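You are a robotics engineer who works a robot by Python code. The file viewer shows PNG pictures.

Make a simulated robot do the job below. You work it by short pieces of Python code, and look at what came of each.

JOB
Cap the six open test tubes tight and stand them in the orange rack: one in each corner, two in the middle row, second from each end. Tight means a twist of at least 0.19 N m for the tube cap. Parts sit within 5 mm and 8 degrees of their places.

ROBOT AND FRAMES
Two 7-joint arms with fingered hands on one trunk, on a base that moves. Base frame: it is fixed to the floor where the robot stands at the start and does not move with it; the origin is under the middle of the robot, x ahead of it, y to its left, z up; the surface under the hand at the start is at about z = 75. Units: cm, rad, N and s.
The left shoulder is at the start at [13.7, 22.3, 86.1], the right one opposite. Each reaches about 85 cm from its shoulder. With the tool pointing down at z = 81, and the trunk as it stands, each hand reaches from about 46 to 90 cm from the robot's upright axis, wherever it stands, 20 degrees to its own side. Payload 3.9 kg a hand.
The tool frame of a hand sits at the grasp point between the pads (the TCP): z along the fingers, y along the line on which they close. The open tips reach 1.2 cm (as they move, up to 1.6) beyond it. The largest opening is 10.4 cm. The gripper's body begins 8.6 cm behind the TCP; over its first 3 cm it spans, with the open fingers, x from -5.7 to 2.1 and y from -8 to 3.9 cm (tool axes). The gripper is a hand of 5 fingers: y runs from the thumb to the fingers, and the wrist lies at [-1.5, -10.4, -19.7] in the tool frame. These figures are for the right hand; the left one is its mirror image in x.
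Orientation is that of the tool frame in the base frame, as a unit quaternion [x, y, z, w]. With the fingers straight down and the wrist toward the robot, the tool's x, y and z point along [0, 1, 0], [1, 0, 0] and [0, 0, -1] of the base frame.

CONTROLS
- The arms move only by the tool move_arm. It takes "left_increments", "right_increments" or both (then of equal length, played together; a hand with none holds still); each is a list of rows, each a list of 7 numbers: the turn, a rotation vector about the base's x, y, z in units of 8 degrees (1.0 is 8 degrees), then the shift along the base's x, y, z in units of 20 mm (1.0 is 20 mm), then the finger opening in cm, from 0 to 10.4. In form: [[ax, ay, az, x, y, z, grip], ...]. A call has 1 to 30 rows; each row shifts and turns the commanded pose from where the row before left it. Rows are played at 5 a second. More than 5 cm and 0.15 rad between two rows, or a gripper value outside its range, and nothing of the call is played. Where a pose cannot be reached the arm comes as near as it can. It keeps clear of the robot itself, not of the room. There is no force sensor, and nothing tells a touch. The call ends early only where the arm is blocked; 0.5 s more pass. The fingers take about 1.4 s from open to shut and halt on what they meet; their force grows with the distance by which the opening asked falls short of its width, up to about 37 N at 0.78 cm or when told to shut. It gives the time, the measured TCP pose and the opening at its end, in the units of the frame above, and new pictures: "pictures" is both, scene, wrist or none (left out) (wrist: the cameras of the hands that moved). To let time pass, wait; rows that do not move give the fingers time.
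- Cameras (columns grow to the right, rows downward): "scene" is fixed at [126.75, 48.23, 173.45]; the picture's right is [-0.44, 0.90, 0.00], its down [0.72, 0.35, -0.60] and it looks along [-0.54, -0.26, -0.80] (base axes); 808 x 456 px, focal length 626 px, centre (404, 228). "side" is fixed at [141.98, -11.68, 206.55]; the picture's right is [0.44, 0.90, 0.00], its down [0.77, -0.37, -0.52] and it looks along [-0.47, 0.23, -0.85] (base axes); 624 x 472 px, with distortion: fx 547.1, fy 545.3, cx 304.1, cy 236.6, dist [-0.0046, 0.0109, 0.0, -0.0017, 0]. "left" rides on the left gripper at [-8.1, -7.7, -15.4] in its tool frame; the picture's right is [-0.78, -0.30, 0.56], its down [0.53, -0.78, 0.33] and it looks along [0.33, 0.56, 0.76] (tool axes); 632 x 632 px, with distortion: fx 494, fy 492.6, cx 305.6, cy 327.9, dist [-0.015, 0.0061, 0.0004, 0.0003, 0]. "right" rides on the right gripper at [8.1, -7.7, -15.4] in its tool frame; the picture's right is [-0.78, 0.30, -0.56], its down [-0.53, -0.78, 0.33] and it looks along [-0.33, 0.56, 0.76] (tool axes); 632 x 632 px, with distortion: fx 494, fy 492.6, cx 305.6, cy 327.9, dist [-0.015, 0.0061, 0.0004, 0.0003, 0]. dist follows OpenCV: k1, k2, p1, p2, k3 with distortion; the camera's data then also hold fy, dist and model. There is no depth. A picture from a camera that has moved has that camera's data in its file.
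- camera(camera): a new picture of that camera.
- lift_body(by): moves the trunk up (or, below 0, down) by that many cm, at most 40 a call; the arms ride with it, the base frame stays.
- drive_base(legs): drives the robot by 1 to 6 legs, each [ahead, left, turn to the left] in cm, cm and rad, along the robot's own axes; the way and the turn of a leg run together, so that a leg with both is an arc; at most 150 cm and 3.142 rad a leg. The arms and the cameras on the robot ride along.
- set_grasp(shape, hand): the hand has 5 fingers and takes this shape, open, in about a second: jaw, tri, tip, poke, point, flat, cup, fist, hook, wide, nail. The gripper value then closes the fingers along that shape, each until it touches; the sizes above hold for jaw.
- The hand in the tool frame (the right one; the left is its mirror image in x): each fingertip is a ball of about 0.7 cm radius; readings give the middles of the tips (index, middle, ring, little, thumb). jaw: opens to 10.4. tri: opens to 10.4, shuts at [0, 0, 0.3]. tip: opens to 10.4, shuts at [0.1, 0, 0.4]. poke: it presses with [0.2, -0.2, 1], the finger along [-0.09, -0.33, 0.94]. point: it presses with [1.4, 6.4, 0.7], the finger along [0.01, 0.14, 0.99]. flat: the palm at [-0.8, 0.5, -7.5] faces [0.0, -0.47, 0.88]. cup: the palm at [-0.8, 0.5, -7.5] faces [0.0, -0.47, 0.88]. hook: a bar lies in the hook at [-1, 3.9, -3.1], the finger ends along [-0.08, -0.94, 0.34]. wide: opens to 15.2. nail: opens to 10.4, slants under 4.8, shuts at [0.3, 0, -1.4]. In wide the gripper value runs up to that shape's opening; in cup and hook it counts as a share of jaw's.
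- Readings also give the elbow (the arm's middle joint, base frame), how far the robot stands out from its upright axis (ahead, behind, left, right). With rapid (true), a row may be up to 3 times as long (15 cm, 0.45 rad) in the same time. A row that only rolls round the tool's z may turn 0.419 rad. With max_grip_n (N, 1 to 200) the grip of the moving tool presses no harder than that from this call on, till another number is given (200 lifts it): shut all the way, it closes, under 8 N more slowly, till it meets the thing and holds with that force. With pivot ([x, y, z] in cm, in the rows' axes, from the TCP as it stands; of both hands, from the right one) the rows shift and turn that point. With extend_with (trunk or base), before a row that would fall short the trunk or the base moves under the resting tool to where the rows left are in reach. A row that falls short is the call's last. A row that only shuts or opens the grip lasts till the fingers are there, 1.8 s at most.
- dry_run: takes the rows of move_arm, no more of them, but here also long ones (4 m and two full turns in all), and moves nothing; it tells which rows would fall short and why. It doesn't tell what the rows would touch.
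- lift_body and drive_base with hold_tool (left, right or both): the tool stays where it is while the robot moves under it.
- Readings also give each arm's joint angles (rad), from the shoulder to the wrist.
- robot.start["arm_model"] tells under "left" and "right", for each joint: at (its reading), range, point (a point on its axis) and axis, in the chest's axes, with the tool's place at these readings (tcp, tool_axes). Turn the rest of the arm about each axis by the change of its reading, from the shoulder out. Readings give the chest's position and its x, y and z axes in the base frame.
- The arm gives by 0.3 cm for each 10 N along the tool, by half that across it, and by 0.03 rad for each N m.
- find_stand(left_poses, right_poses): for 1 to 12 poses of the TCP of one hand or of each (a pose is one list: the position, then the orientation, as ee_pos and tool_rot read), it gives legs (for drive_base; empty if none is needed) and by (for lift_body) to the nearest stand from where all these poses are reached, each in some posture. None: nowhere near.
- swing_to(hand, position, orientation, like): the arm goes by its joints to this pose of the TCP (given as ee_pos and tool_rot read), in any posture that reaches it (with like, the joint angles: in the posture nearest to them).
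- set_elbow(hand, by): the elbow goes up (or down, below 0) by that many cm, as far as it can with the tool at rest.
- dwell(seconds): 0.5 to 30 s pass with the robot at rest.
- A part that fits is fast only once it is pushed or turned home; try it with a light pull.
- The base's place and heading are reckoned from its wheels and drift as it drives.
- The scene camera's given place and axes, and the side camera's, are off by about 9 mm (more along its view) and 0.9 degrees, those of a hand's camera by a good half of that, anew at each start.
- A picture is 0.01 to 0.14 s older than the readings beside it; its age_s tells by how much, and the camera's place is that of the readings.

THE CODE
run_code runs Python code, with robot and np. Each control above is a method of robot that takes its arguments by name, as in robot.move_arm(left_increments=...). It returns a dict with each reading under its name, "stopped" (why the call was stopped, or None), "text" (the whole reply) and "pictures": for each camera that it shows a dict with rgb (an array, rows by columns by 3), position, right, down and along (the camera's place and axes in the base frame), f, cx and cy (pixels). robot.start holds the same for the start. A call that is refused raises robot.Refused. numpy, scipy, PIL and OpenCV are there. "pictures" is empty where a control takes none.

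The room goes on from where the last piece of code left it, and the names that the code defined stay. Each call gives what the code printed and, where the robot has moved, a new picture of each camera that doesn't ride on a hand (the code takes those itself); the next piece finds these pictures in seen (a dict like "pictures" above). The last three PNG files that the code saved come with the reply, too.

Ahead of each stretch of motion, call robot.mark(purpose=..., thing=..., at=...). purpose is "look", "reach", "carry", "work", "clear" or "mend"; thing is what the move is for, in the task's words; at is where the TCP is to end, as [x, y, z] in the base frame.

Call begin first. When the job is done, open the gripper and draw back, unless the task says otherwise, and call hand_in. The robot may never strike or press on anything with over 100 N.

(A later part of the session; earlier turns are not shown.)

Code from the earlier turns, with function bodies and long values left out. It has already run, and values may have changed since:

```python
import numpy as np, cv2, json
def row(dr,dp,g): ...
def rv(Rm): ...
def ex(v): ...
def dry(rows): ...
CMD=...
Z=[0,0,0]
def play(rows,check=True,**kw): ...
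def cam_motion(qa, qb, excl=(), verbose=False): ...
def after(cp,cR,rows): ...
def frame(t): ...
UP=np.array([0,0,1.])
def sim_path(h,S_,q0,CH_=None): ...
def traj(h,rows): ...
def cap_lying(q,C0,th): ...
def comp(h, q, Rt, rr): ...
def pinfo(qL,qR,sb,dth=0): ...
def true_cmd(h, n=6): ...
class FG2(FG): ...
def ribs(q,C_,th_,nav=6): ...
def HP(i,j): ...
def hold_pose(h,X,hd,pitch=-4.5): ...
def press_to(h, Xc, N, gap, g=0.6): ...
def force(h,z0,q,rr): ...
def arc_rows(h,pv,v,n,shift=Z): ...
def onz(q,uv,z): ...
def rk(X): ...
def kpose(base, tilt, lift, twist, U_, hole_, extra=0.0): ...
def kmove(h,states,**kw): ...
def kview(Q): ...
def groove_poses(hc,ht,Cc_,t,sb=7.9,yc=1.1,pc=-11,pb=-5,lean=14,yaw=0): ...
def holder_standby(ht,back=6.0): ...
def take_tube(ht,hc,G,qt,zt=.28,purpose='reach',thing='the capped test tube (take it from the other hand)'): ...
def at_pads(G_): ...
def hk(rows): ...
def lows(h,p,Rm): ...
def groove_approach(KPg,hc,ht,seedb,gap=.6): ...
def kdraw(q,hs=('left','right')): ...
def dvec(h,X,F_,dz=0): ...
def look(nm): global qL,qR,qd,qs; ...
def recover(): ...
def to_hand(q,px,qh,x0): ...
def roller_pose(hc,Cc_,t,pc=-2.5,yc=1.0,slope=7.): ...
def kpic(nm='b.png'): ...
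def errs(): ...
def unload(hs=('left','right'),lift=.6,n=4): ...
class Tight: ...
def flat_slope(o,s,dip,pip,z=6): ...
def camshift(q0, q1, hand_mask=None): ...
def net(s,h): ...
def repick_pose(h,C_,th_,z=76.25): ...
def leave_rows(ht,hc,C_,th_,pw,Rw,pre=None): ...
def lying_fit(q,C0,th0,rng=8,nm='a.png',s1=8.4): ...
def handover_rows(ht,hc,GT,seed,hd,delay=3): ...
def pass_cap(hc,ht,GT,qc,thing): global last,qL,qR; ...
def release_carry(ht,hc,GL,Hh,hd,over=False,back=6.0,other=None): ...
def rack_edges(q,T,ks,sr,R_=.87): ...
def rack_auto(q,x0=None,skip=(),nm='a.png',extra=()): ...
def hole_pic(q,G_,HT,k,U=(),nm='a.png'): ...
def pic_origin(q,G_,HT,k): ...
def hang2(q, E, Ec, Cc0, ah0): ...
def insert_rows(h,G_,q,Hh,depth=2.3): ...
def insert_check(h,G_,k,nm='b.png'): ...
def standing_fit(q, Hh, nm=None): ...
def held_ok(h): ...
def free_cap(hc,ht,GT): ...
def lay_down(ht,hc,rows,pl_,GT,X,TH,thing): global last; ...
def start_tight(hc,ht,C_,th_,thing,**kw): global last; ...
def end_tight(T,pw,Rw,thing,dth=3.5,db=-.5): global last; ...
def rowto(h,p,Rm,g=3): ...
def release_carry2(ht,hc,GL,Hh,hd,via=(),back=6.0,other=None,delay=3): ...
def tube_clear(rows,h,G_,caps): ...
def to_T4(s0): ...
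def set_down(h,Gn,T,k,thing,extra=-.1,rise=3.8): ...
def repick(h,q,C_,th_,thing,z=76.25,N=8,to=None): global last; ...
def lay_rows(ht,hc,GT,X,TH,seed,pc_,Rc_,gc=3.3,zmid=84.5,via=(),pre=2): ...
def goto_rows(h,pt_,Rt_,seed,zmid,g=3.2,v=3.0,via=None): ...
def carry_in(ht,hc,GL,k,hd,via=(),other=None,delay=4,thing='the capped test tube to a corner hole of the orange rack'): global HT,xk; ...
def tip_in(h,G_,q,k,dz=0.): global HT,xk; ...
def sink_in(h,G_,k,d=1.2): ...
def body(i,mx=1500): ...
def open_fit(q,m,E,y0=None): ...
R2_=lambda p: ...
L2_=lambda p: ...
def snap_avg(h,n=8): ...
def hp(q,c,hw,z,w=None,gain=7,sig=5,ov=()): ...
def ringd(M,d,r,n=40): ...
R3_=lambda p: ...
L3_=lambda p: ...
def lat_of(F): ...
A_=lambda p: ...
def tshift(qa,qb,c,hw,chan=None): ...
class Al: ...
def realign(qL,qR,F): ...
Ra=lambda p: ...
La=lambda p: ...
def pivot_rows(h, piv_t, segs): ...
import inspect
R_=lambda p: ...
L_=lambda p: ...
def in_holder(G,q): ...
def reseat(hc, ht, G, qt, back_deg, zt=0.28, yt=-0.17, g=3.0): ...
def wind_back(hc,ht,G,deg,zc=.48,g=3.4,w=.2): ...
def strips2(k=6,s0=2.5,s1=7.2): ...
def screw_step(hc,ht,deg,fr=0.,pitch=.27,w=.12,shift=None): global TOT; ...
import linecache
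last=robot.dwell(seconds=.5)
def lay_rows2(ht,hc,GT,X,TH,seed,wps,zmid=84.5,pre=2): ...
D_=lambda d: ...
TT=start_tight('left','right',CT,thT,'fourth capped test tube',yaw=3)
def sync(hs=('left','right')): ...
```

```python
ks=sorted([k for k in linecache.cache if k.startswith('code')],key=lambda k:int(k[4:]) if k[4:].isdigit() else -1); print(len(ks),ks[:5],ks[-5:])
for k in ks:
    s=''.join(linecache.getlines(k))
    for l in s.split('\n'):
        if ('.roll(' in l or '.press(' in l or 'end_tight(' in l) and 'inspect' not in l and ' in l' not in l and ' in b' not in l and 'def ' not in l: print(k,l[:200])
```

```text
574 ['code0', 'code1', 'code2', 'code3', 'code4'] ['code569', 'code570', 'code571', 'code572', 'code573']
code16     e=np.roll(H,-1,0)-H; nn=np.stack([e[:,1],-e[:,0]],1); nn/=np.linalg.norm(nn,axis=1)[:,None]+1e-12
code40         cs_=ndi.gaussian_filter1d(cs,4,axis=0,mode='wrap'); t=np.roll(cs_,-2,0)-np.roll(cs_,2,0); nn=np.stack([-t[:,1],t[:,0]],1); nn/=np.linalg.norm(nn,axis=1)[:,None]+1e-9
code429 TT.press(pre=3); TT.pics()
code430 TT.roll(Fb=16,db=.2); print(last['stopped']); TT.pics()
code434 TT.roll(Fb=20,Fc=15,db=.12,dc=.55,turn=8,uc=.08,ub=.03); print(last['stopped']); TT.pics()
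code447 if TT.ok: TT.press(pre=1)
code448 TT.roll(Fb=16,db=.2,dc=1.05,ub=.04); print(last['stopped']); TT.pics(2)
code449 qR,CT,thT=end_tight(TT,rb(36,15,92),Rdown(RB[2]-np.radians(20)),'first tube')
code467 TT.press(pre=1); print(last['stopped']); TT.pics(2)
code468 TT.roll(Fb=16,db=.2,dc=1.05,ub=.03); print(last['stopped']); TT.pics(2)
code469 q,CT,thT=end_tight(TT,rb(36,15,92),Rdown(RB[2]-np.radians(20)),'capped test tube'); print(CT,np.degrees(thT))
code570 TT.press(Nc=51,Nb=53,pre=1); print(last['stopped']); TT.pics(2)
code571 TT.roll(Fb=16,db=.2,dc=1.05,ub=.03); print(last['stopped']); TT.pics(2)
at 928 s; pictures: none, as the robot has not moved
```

```python
for i in range(429,437): print('---',i); print(body(i,900))
```

```text
--- 429
TT.press(pre=3); TT.pics()

--- 430
TT.roll(Fb=16,db=.2); print(last['stopped']); TT.pics()

--- 431
<def flat_slope>
flat_slope(TT.S[0],TT,(362,292),(448,553)); flat_slope(TT.S[1],TT,(252,197),(425,442))
for h in('left','right'):
    p,Rm=CMD[h]; C_=comp(h,last[h+'_joint angles'],Rm,TT.X[h]-TT.q[h]['tool'][0]); print(h); print(np.round(np.vstack([TT.B@C_[:3]@TT.B.T,TT.B@C_[3:]@TT.B.T]),2))
FC=FG2('left',TT.S[0]['left'],[TT.S[0]['scene'],TT.S[0]['side']],TT.X['left'],TT.th); FC.z['cp']=TT.S[0]['cmd']['left'][0]; FC(TT.q['left'],[TT.q['scene'],TT.q['side']],'cap hand')
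print(np.round(TT.B@(cap_lying(TT.S[1]['right'],TT.C-TT.b*.4,TT.th)-cap_lying(TT.S[0]['right'],TT.C,TT.th)),2))

--- 432
FC=FG2('left',TT.q['left'],[TT.q['scene'],TT.q['side']],TT.X['left'],TT.th)
rows=TT.off(); robot.mark(purpose='clear',thing='lift the brake off the tube',at=[float(v) for v in TT.q['right']['tool'][0]+UP*.8])
play({'right':rows['right']},free=False); TT.snap(); TT.errs('brake off'); FC(TT.q['left'],[TT.q['scene'],TT.q['side']],'cap hand'); TT.pics()
<def camshift>
P0,P1=camshift(TT.S[1]['left'],TT.S[2]['left']); im=gam(TT.S[1]['left']['rgb'],.6).copy()
for u,v in zip(P0,P1): cv2.line(im,tuple(np.round(u).astype(int)),tuple(np.round(u+(v-u)*2).astype(int)),(255,0,0),1); cv2.circle(im,tuple(np.round(u).astype(int)),1,(255,255,0),-1)
save(cv2.resize(im,None,fx=1.6,fy=1.6),'c.png')

--- 433
T0_=TT; TT=Tight('left','right',T0_.C-T0_.b*.85,T0_.th+np.radians(5.3),lean=15,yaw=-3); TT.P['left']=(T0_.P['left'][0]-T0_.b*1.6,T0_.P['left'][1])
h='right'; p,Rm=CMD[h]; pk,Rk=TT.P[h]; v=rv(Rk@Rm.T); d=pk-p; print(np.round(TT.B@d,2),np.degrees(v))
dd=TT.D(h)@np.array([0,0,57.5])-TT.a*.3
rows={h:[row(v/3,d*[1,1,0]/3+UP*d[2]*f,.6) for f in(0,0,.3)]+[row(Z,UP*d[2]*.7,.6)]+[row(Z,dd*f,.6) for f in(.15,.24,.26,.22,.13)]}
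robot.mark(purpose='work',thing='tube cap (brake the tube again, a little firmer)',at=[float(x) for x in pk])
play(rows,free=False); TT.snap(); TT.errs('pressed')
<def net>
TT.pics()

--- 434
TT.roll(Fb=20,Fc=15,db=.12,dc=.55,turn=8,uc=.08,ub=.03); print(last['stopped']); TT.pics()

--- 435
qL,qR=TT.q['left'],TT.q['right']; recover()
CT=cap_lying(qR,TT.C,TT.th); thT=TT.th; print(CT,np.degrees(thT))
<def repick_pose>
<def leave_rows>
rows,pg,Rg=leave_rows('right','left',CT,thT,rb(36,15,92),Rdown(RB[2]-np.radians(20)))

--- 436
robot.mark(purpose='reach',thing='second tube (pick it up again, cap tight)',at=[float(v) for v in pg])
play(rows)
last=robot.set_grasp(shape='tri',hand='right'); GR['right']=10.4
last=robot.set_grasp(shape='tri',hand='left'); GR['left']=10.4
qR=snap('right'); CT=cap_lying(qR,CT,thT); print(CT); save(unw3(qR,CT,thT,gain=3),'a.png')
at 928 s; pictures: none, as the robot has not moved
```

```python
TT.roll(Fb=3,Fc=6,db=.15,dc=1.0,turn=3,uc=.14,ub=0); print(last['stopped']); TT.pics(2)
```

```text
right err [-0.63  0.3   1.87] [0.05 0.01 0.02]
   left err [ 0.99 -0.13  2.13] [-0.   -0.05  0.01]
  rolled left  err [-0.52  0.93  2.19] mrad [-47. -22.  12.] force (a,b,z) [ 2. 11. 54.] at [-0.24 -2.39 -0.01] tips [[-0.87, 0.16, -5.16], [1.07, 0.15, -4.96], [2.69, -0.25, -5.35]]
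  rolled right err [ 0.51 -0.41  1.94] mrad [-9. 49. 22.] force (a,b,z) [  3. -18.  49.] at [ 0.03 -0.06 -0.38] tips [[0.74, 0.19, -5.17], [-1.06, 0.15, -5.03], [-2.69, -0.13, -5.41]]
None
at 930 s; pictures: scene, side, a.png, b.png
```

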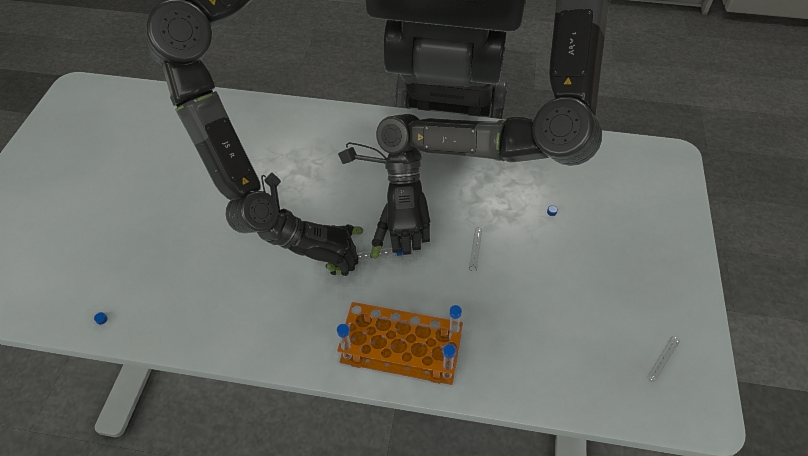

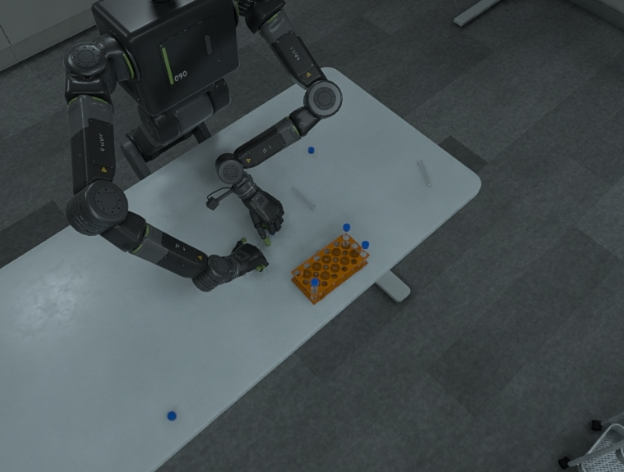

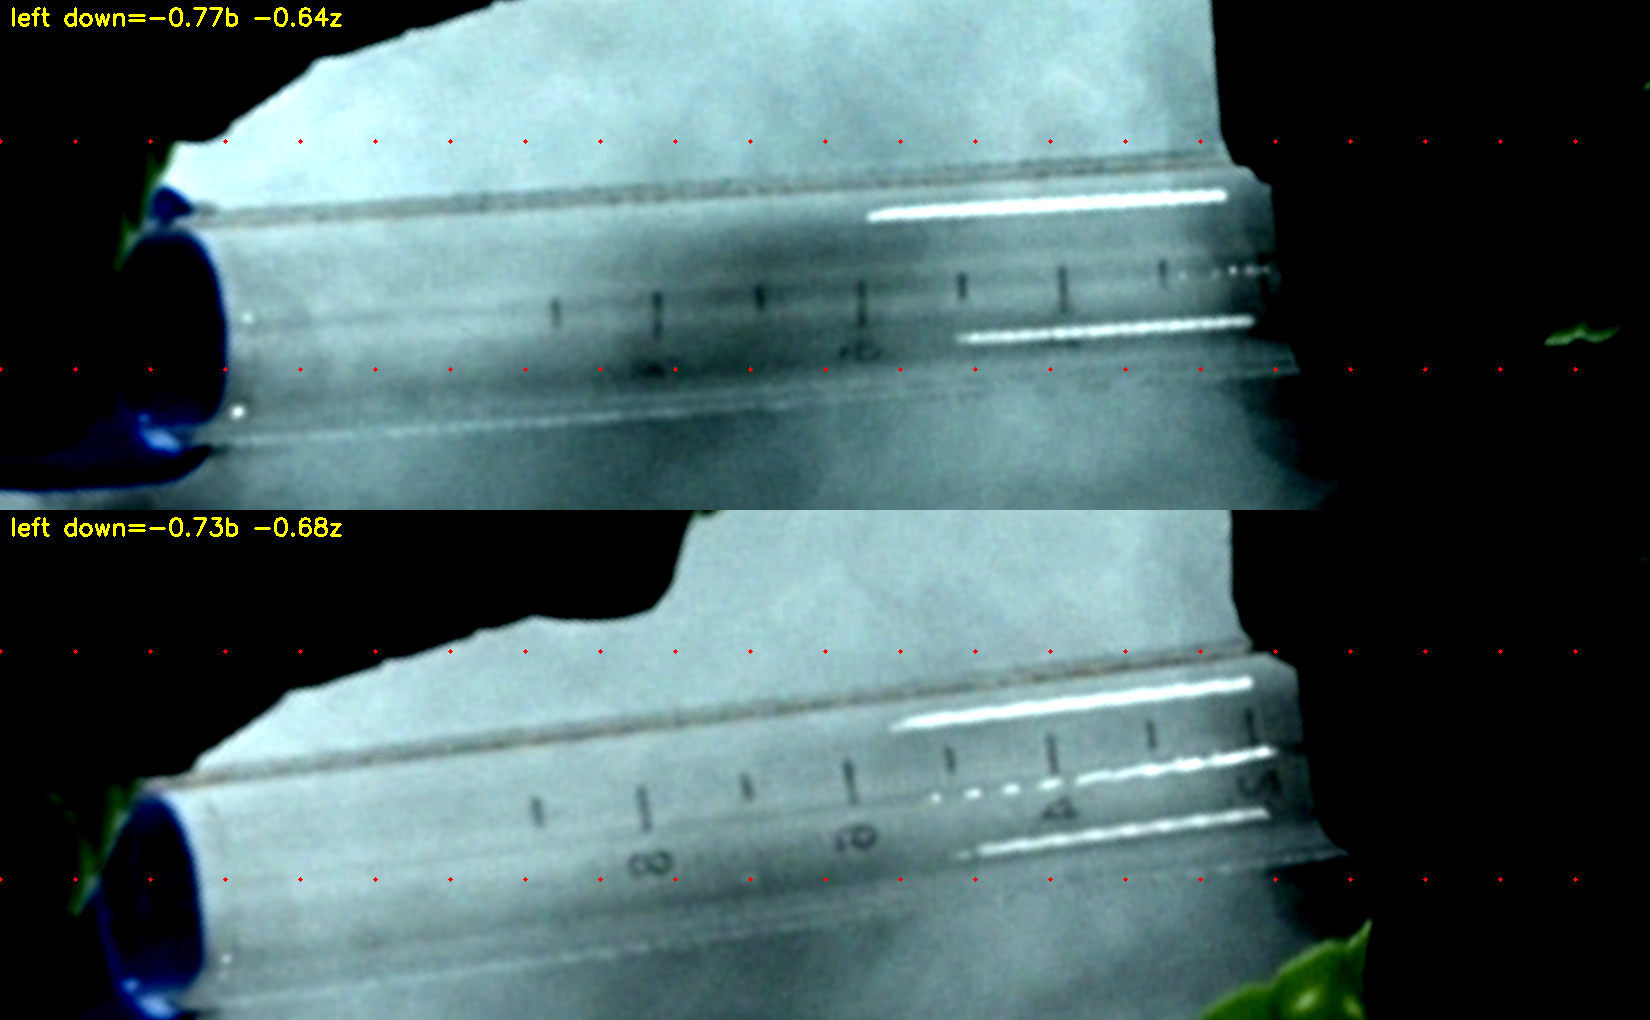

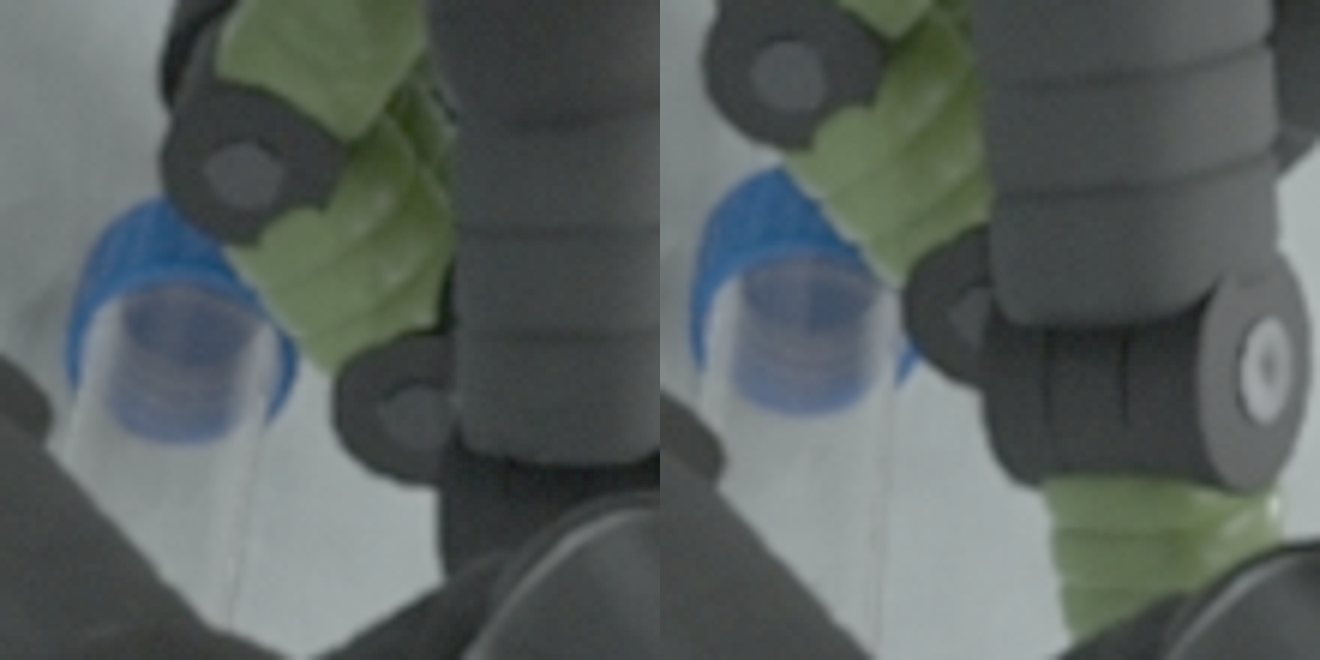

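```python
C2,t2=lying_fit(TT.q['left'],TT.C-TT.b*1.15+TT.a*.15,TT.th+np.radians(8),rng=4,s1=6.5); print(TT.B@(C2-TT.C),np.degrees(t2-TT.th))
for k in range(len(TT.S)): print(k,TT.B@(cap_lying(TT.S[k]['right'],TT.C-TT.b*[0,0,.6,1.2][k],TT.th+np.radians([0,0,3,8][k]))-TT.C))
```

```text
cap [65.84 17.48 76.09] th 124.8
[ 0.19 -1.2  -0.  ] 10.200000000000028
0 [-0.04  0.03 -0.  ]
1 [ 0.38 -0.44 -0.  ]
2 [ 0.02 -0.76 -0.01]
3 [ 0.06 -1.23 -0.01]
at 930 s; pictures: a.png
```

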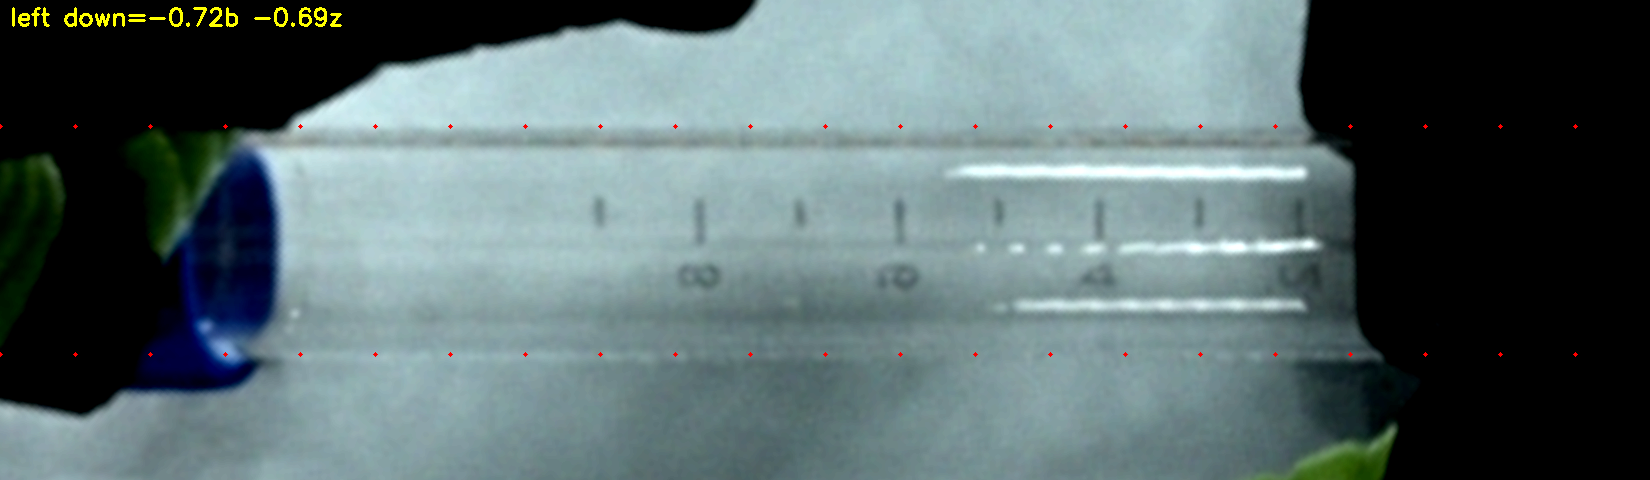

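```python
qa=snap_avg('left',4); rows=TT.off(lift=.5)
robot.mark(purpose='clear',thing='lift the brake off the tube to set it anew',at=[float(v) for v in TT.q['right']['tool'][0]+UP*.7])
play({'right':rows['right']},free=False); TT.snap(); TT.errs('brake off'); qb=snap_avg('left',4)
x=cam_motion(qa,qb,verbose=True); w=x[:3]*1e-3; d=x[3:]*.1+np.cross(w,TT.X['left']-TT.b*1.2-qa['tool'][0]); print('roller moved (a,b,z)',TT.B@d,'mrad',TT.B@x[:3],'force change',np.linalg.solve(-TT.D('left'),d))
C_=comp('left',last['left_joint angles'],CMD['left'][1],TT.X['left']-TT.b*1.2-qa['tool'][0]); print(np.round(np.vstack([TT.B@C_[:3]@TT.B.T,TT.B@C_[3:]@TT.B.T]),2))
TT.pics(2)
```

```text
right err [-0.15 -0.08  0.02] [0.   0.   0.01]
  brake off left  err [-0.63  0.49  2.11] mrad [-51. -26.   8.] force (a,b,z) [ 3.  0. 54.] at [-0.34 -2.83 -0.1 ] tips [[-0.82, 0.21, -5.22], [1.07, 0.15, -4.96], [2.69, -0.25, -5.35]]
  brake off right err [ 0.03 -0.04  0.01] mrad [-1.  3.  7.] force (a,b,z) [ 0. -2.  0.] at [ 0.06 -0.1   0.27] tips [[0.62, 0.1, -5.22], [-1.06, 0.15, -5.03], [-2.69, -0.13, -5.41]]
135 features, resid 0.32 sd [0.4  0.43 0.14 0.1  0.14 0.06]
roller moved (a,b,z) [-0.06 -0.23 -0.  ] mrad [-2.97 -1.59 -0.02] force change [ 0.48 -5.49  0.78]
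[[ 0.55  0.13 -0.15]
 [ 0.13  0.42  0.08]
 [-0.13  0.06  0.43]
 [ 0.07  0.27 -1.14]
 [-0.14  0.05 -0.48]
 [ 1.37  0.51 -0.12]]
at 933 s; pictures: scene, side, a.png, b.png
```

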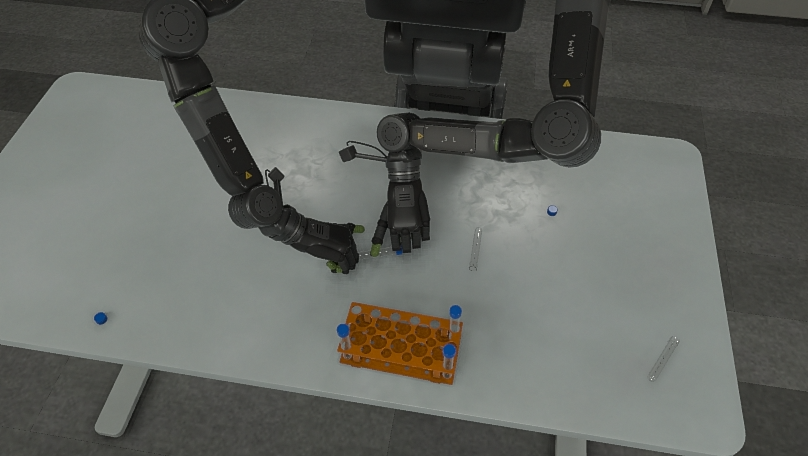

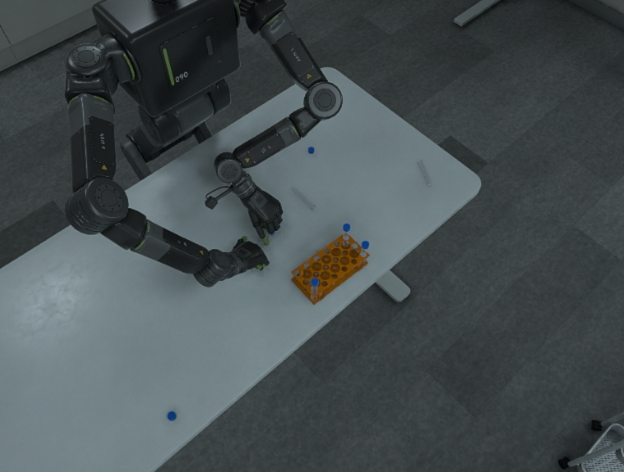

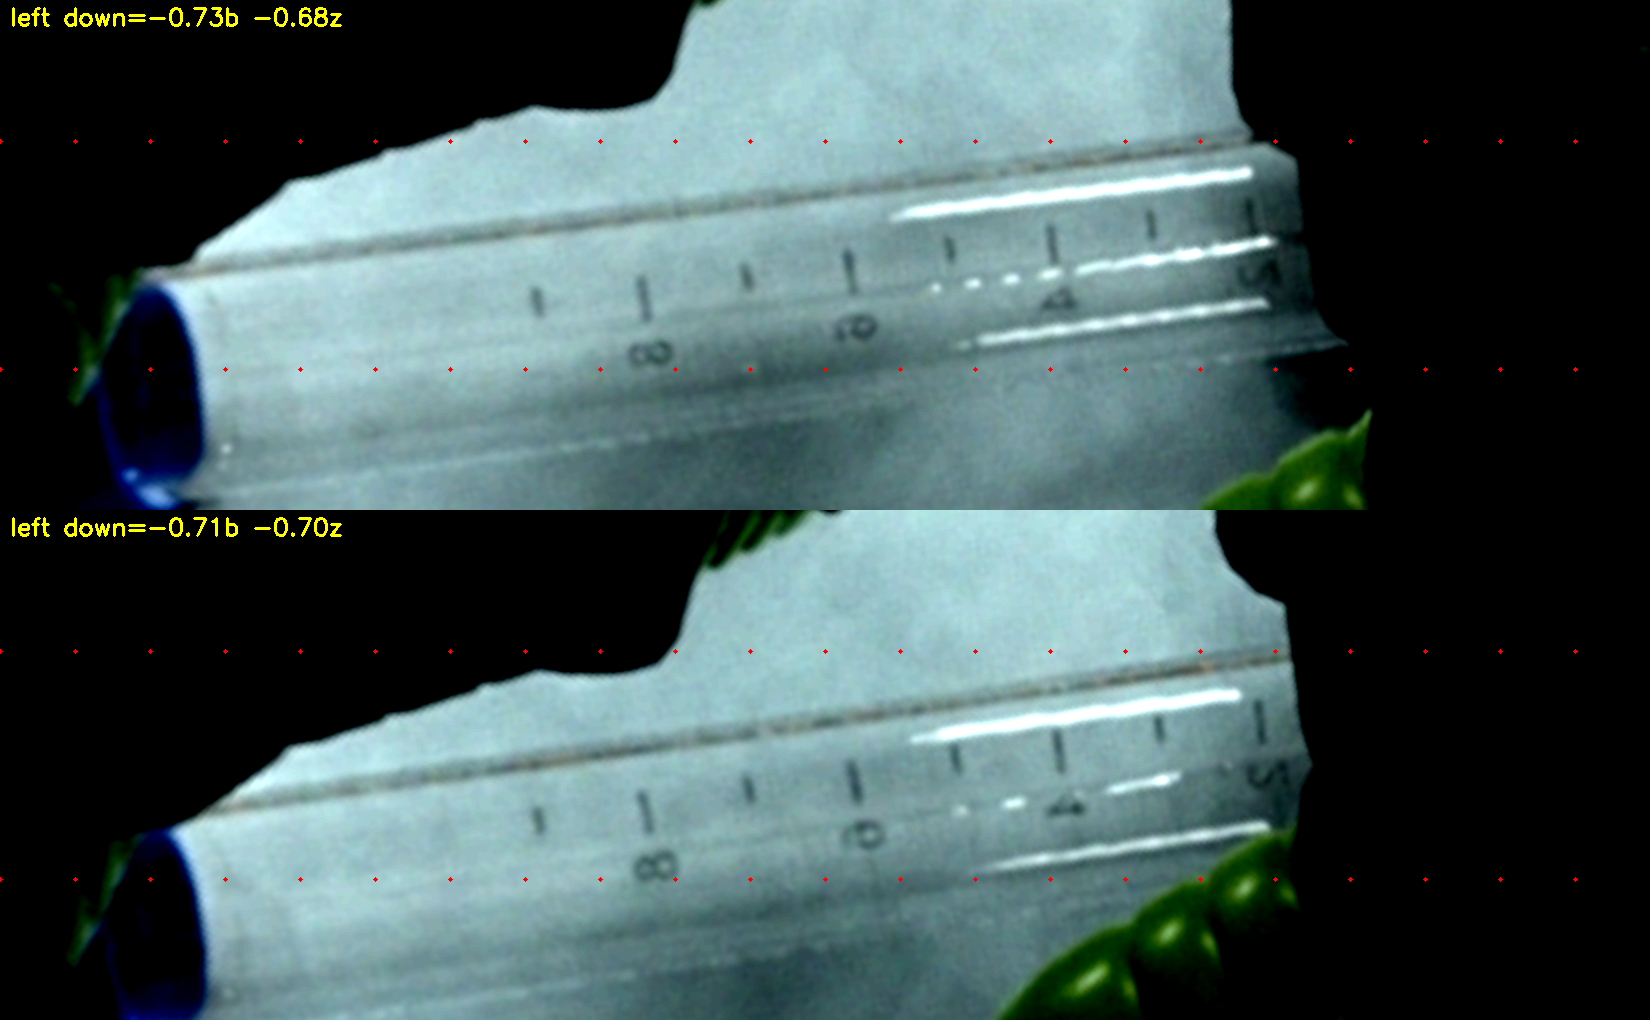

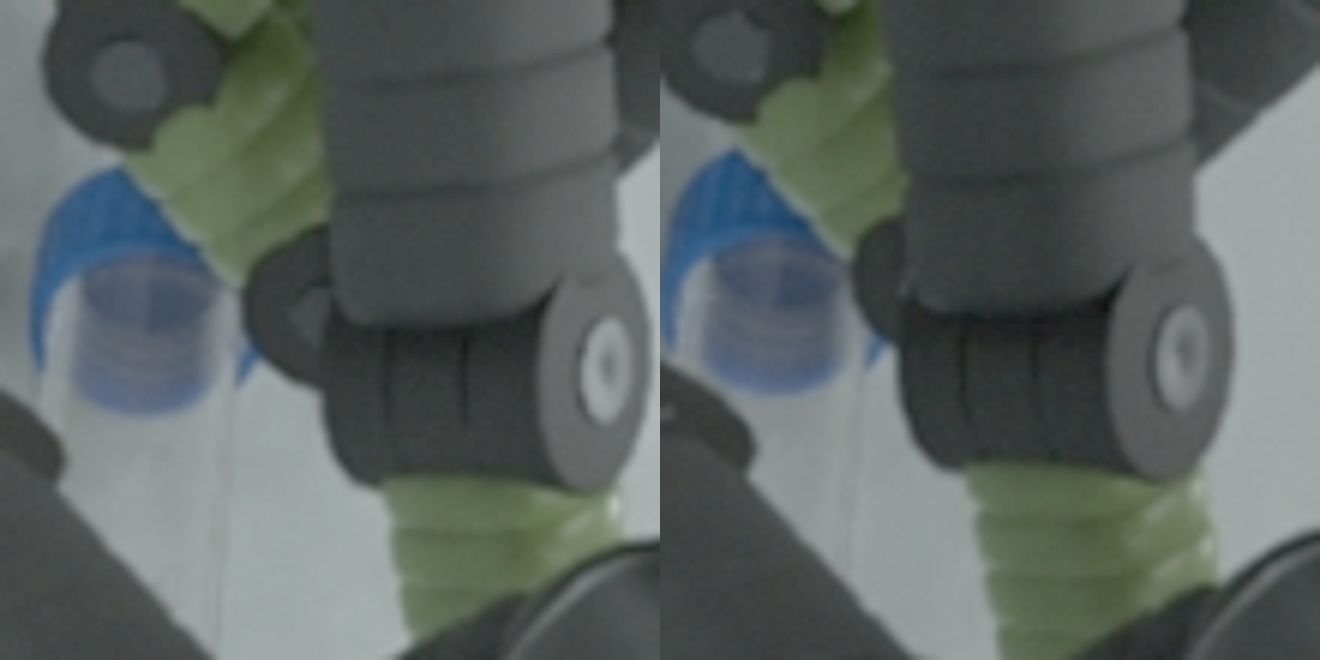

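```python
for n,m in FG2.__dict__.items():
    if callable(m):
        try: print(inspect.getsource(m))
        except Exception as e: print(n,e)
S3,S4=TT.S[3],TT.S[4]
FC=FG2('left',S3['left'],[S3['scene'],S3['side']],TT.X['left']-TT.b*1.2,TT.th); FC(S4['left'],[S4['scene'],S4['side']],'cap hand')
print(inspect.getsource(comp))
```

```text
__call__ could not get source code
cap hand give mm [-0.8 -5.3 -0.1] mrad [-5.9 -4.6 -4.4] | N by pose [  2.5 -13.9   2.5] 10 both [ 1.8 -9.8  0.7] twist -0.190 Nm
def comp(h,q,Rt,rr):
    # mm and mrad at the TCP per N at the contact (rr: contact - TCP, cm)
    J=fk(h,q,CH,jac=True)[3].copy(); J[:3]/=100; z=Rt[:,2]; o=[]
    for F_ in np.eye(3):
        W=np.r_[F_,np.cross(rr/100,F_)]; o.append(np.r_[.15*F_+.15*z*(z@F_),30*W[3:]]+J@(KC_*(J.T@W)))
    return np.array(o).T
at 933 s; pictures: none, as the robot has not moved
```

```python
C2,t2=lying_fit(TT.q['left'],TT.C-TT.b*1.4+TT.a*.15,TT.th+np.radians(10),rng=3,s1=6.5,nm=None); Cr=cap_lying(TT.q['right'],C2,t2); print(TT.B@(C2-TT.C),TT.B@(Cr-TT.C),np.degrees(t2-TT.th))
C2=(C2+Cr)/2; a2,b2,_=frame(t2); C3=C2+b2*1.1; t3=t2-np.radians(1.7)
for yw in(3,0,-3):
    T2=Tight('left','right',C3,t3,yaw=yw); h='right'; p,Rm=CMD[h]; pk,Rk=T2.P[h]; v=rv(Rk@Rm.T); d=pk-p
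    dd=T2.D(h)@np.array([0,0,54])
    r_=[row(v/4,d*[1,1,0]/4,.6)]*4+[row(Z,UP*d[2],.6),row(Z,dd,.6),row(T2.a*np.radians(5),T2.D(h)@np.array([0,-10,0.]),.6),row(T2.a*np.radians(5),T2.D(h)@np.array([0,-10,0.]),.6)]
    print(yw,np.round(TT.B@d,2),np.round(np.degrees(TT.B@v),1),dry({h:r_})[:150],np.round(sim_path(h,traj(h,{h:r_}),last['right_joint angles'])[[4,-1]],2))
print(last['right_joint angles'])
```

```text
cap [65.63 17.2  76.09] th 127.6
[ 0.03 -1.5  -0.  ] [-0.09 -1.55 -0.  ] 13.000000000000005
3 [ 0.59  1.8  -0.27] [-13.    1.3  11.3] every row is in reach [[ 1.36  0.62 -2.2   1.38 -0.4   0.57  0.87  1.  ]
 [ 1.32  0.48 -2.23  1.14 -0.35  0.77  0.97  1.  ]]
0 [ 0.51  1.65 -0.27] [-13.    0.9   8.3] every row is in reach [[ 1.36  0.64 -2.2   1.42 -0.39  0.52  0.9   1.  ]
 [ 1.33  0.5  -2.24  1.19 -0.35  0.7   1.    1.  ]]
-3 [ 0.45  1.5  -0.27] [-13.    0.6   5.3] every row is in reach [[ 1.36  0.66 -2.21  1.45 -0.39  0.46  0.93  1.  ]
 [ 1.34  0.52 -2.25  1.23 -0.34  0.64  1.03  1.  ]]
[1.403, 0.595, -2.292, 1.37, -0.318, 0.583, 1.115]
at 933 s; pictures: scene, side
```

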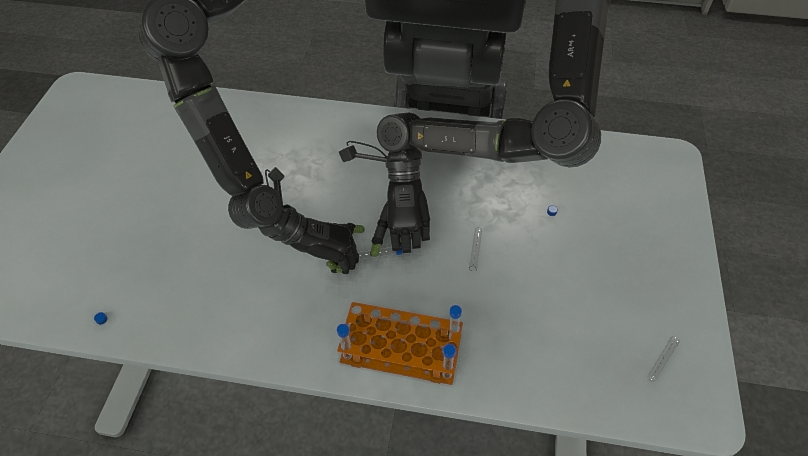

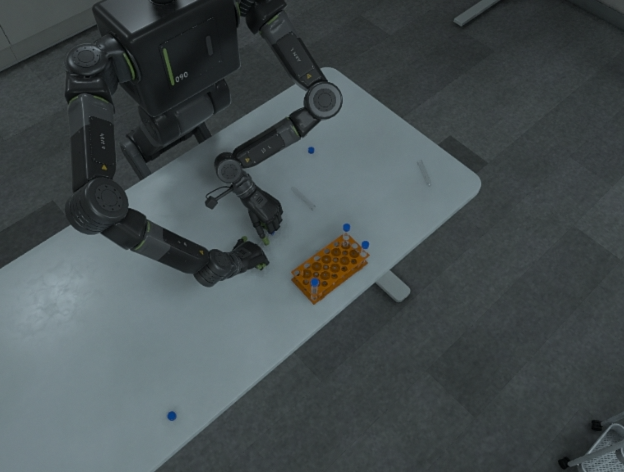

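```python
def reset_tight(T,C_,th_,thing,hs,gap=.6,**kw):
    T2=Tight(T.hc,T.ht,C_,th_,**kw); off_=T.off(lift=.5); rows={}
    for h in(T.hc,T.ht):
        pre=off_[h] if h in hs else [row(Z,Z,.6)]*len(off_[h]); p,Rm=after(*CMD[h],pre); pk,Rk=T2.P[h]; pk=pk+UP*gap
        rs=[]; v=rv(Rk@Rm.T); K=T2.K if h==T.ht else np.zeros(3); k0,k1=p+Rm@K,pk+Rk@K; p_,R_2=p,Rm
        for t,up_ in((.15,.2),(.45,.3),(.78,.25),(1,0)):
            Rn=ex(v*t)@Rm; pn=k0+(k1-k0)*t+UP*up_-Rn@K; rs.append(row(rv(Rn@R_2.T),pn-p_,.6)); p_,R_2=pn,Rn
        rows[h]=pre+rs
    print(hk(rows).min())
    robot.mark(purpose='reach',thing=thing+' (set the knuckles anew for a further roll)',at=[float(v) for v in T2.P[T.ht][0]+UP*gap])
    play(rows,free=False); sync(); T2.snap(); T2.hov={h:T2.q[h]['tool'][0]-CMD[h][0] for h in(T.hc,T.ht)}
    C2,t2=lying_fit(T2.q[T.hc],C_,th_,rng=4,s1=6.5,nm='c.png'); print('moved',np.round(T2.B@(C2-C_),2),'turned %.1f'%np.degrees(t2-th_)); T2.seen=(C2,t2); return T2
T1_=TT; TT=reset_tight(T1_,C2,T1_.th+np.radians(11),'fourth capped test tube',('left',),yaw=3); TT.errs('hover'); TT.pics(1)
```

```text
2.3
   left err [ 0.05 -0.04  0.09] [ 0.  0. -0.]
   right err [ 0.05  0.11 -0.09] [-0. -0.  0.]
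left bookkeeping off by [-0.02  0.03  0.  ]
right bookkeeping off by [ 0.01 -0.02 -0.01]
cap [65.78 17.29 76.09] th 124.6
moved [0.03 0.21 0.  ] turned -1.0
  hover left  err [-0.06  0.08  0.16] mrad [ 3.  3. -0.] force (a,b,z) [-1.  2.  3.] at [-0.02  0.08  0.77] tips [[-0.7, 0.17, -5.19], [1.07, 0.15, -4.96], [2.69, -0.25, -5.35]]
  hover right err [0.05 0.09 0.01] mrad [-1. -1.  0.] force (a,b,z) [ 1.  2. -0.] at [0.03 0.09 0.6 ] tips [[0.62, 0.1, -5.22], [-1.06, 0.15, -5.03], [-2.69, -0.13, -5.41]]
at 936 s; pictures: scene, side, c.png, a.png, b.png
```

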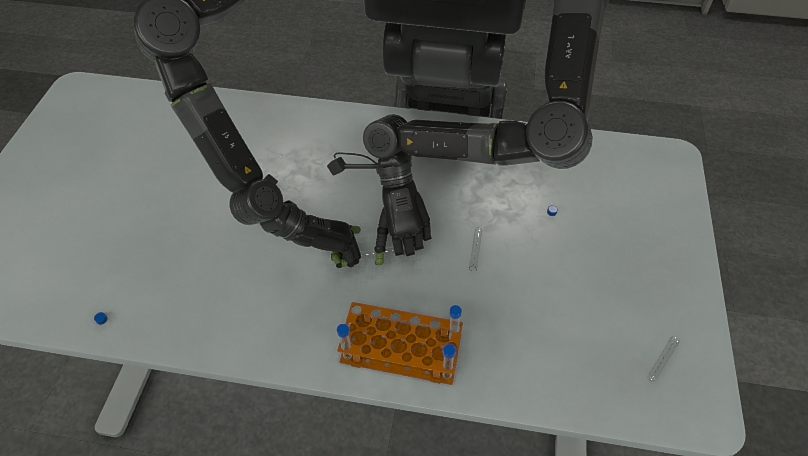

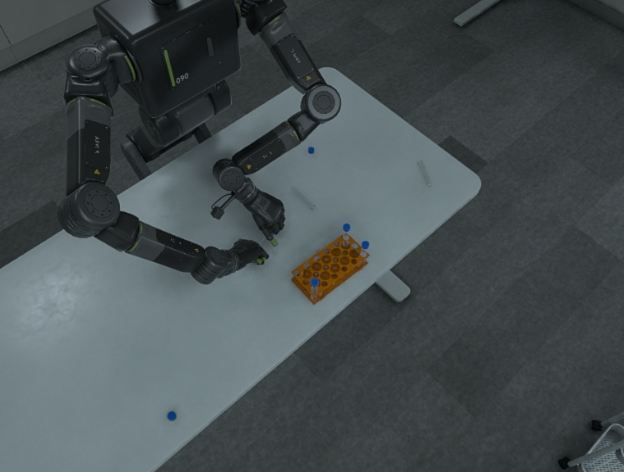

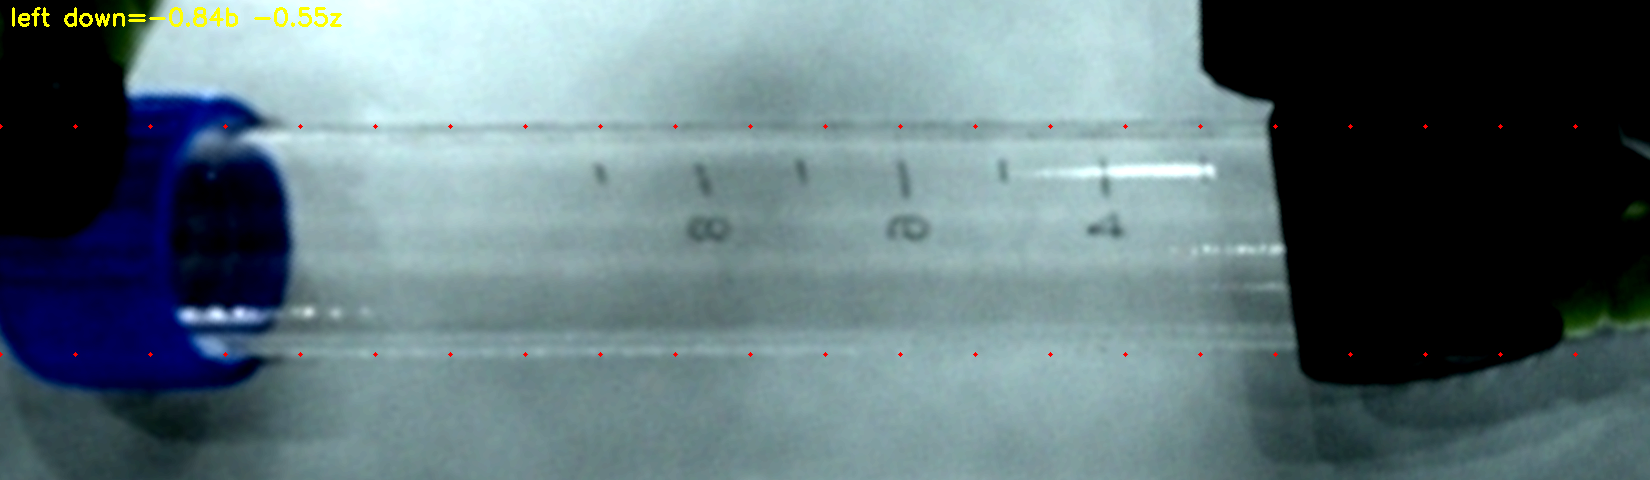

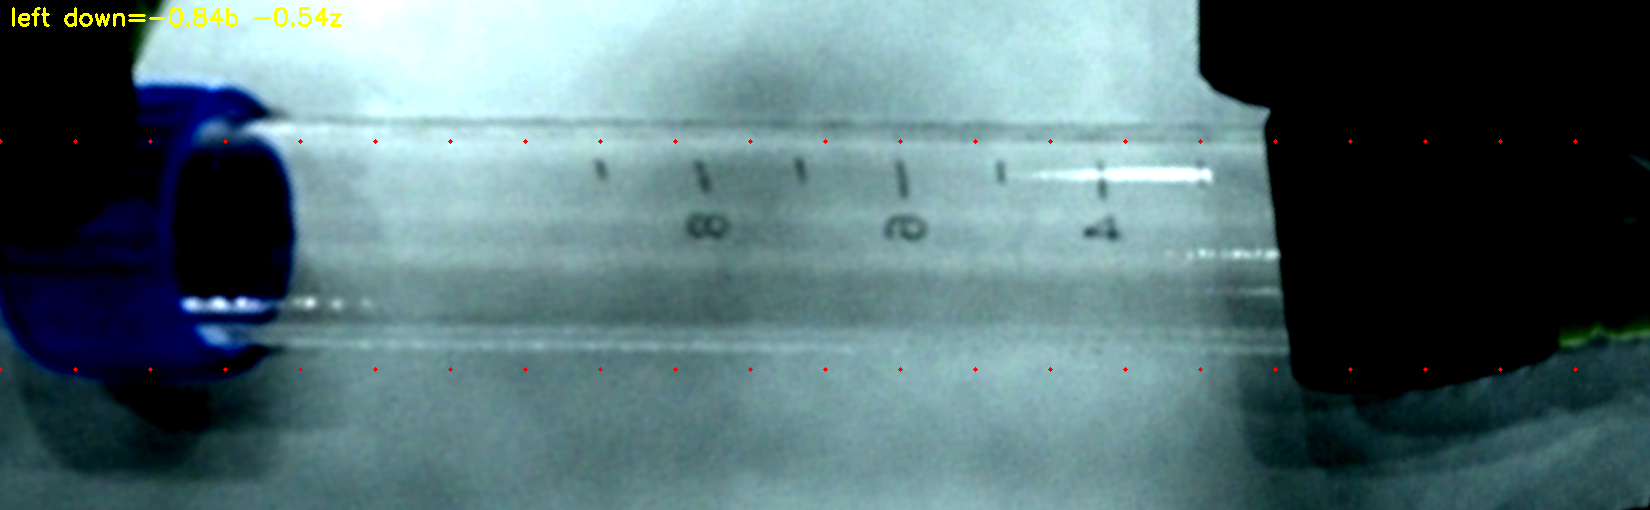

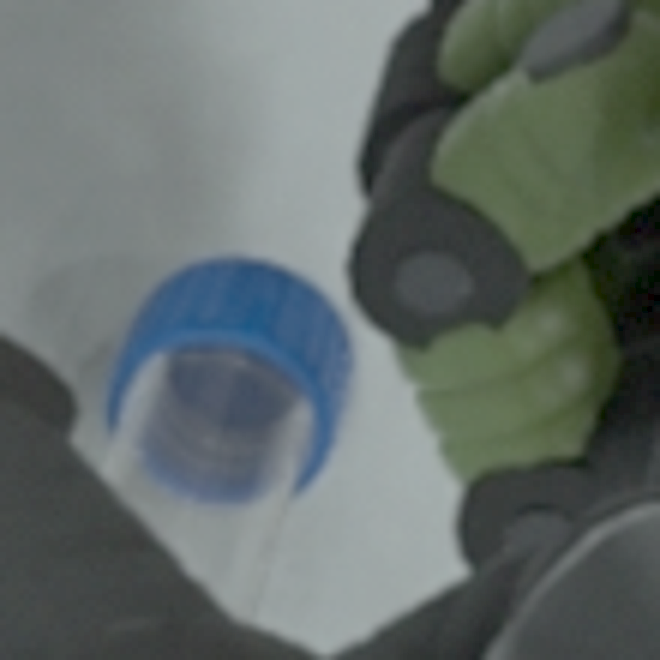

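```python
TT.press(Nc=51.5,Nb=54.5,pre=1); print(last['stopped']); TT.pics(2)
```

```text
2.9
   left err [ 0.63 -0.32  1.93] [-0.   -0.03  0.  ]
   right err [-0.04  0.65  2.01] [ 0.04  0.02 -0.  ]
  pressed left  err [-0.64  0.36  1.99] mrad [-25. -21.   0.] force (a,b,z) [ 0.  3. 47.] at [ 0.04  0.17 -0.21] tips [[-0.78, 0.19, -5.49], [1.07, 0.15, -4.96], [2.69, -0.25, -5.35]]
  pressed right err [0.49 0.27 2.07] mrad [-6. 40. -3.] force (a,b,z) [ 5. -2. 49.] at [ 0.11 -0.13 -0.31] tips [[0.75, 0.14, -5.21], [-0.88, 0.16, -4.96], [-2.69, -0.13, -5.41]]
None
at 938 s; pictures: scene, side, a.png, b.png
```

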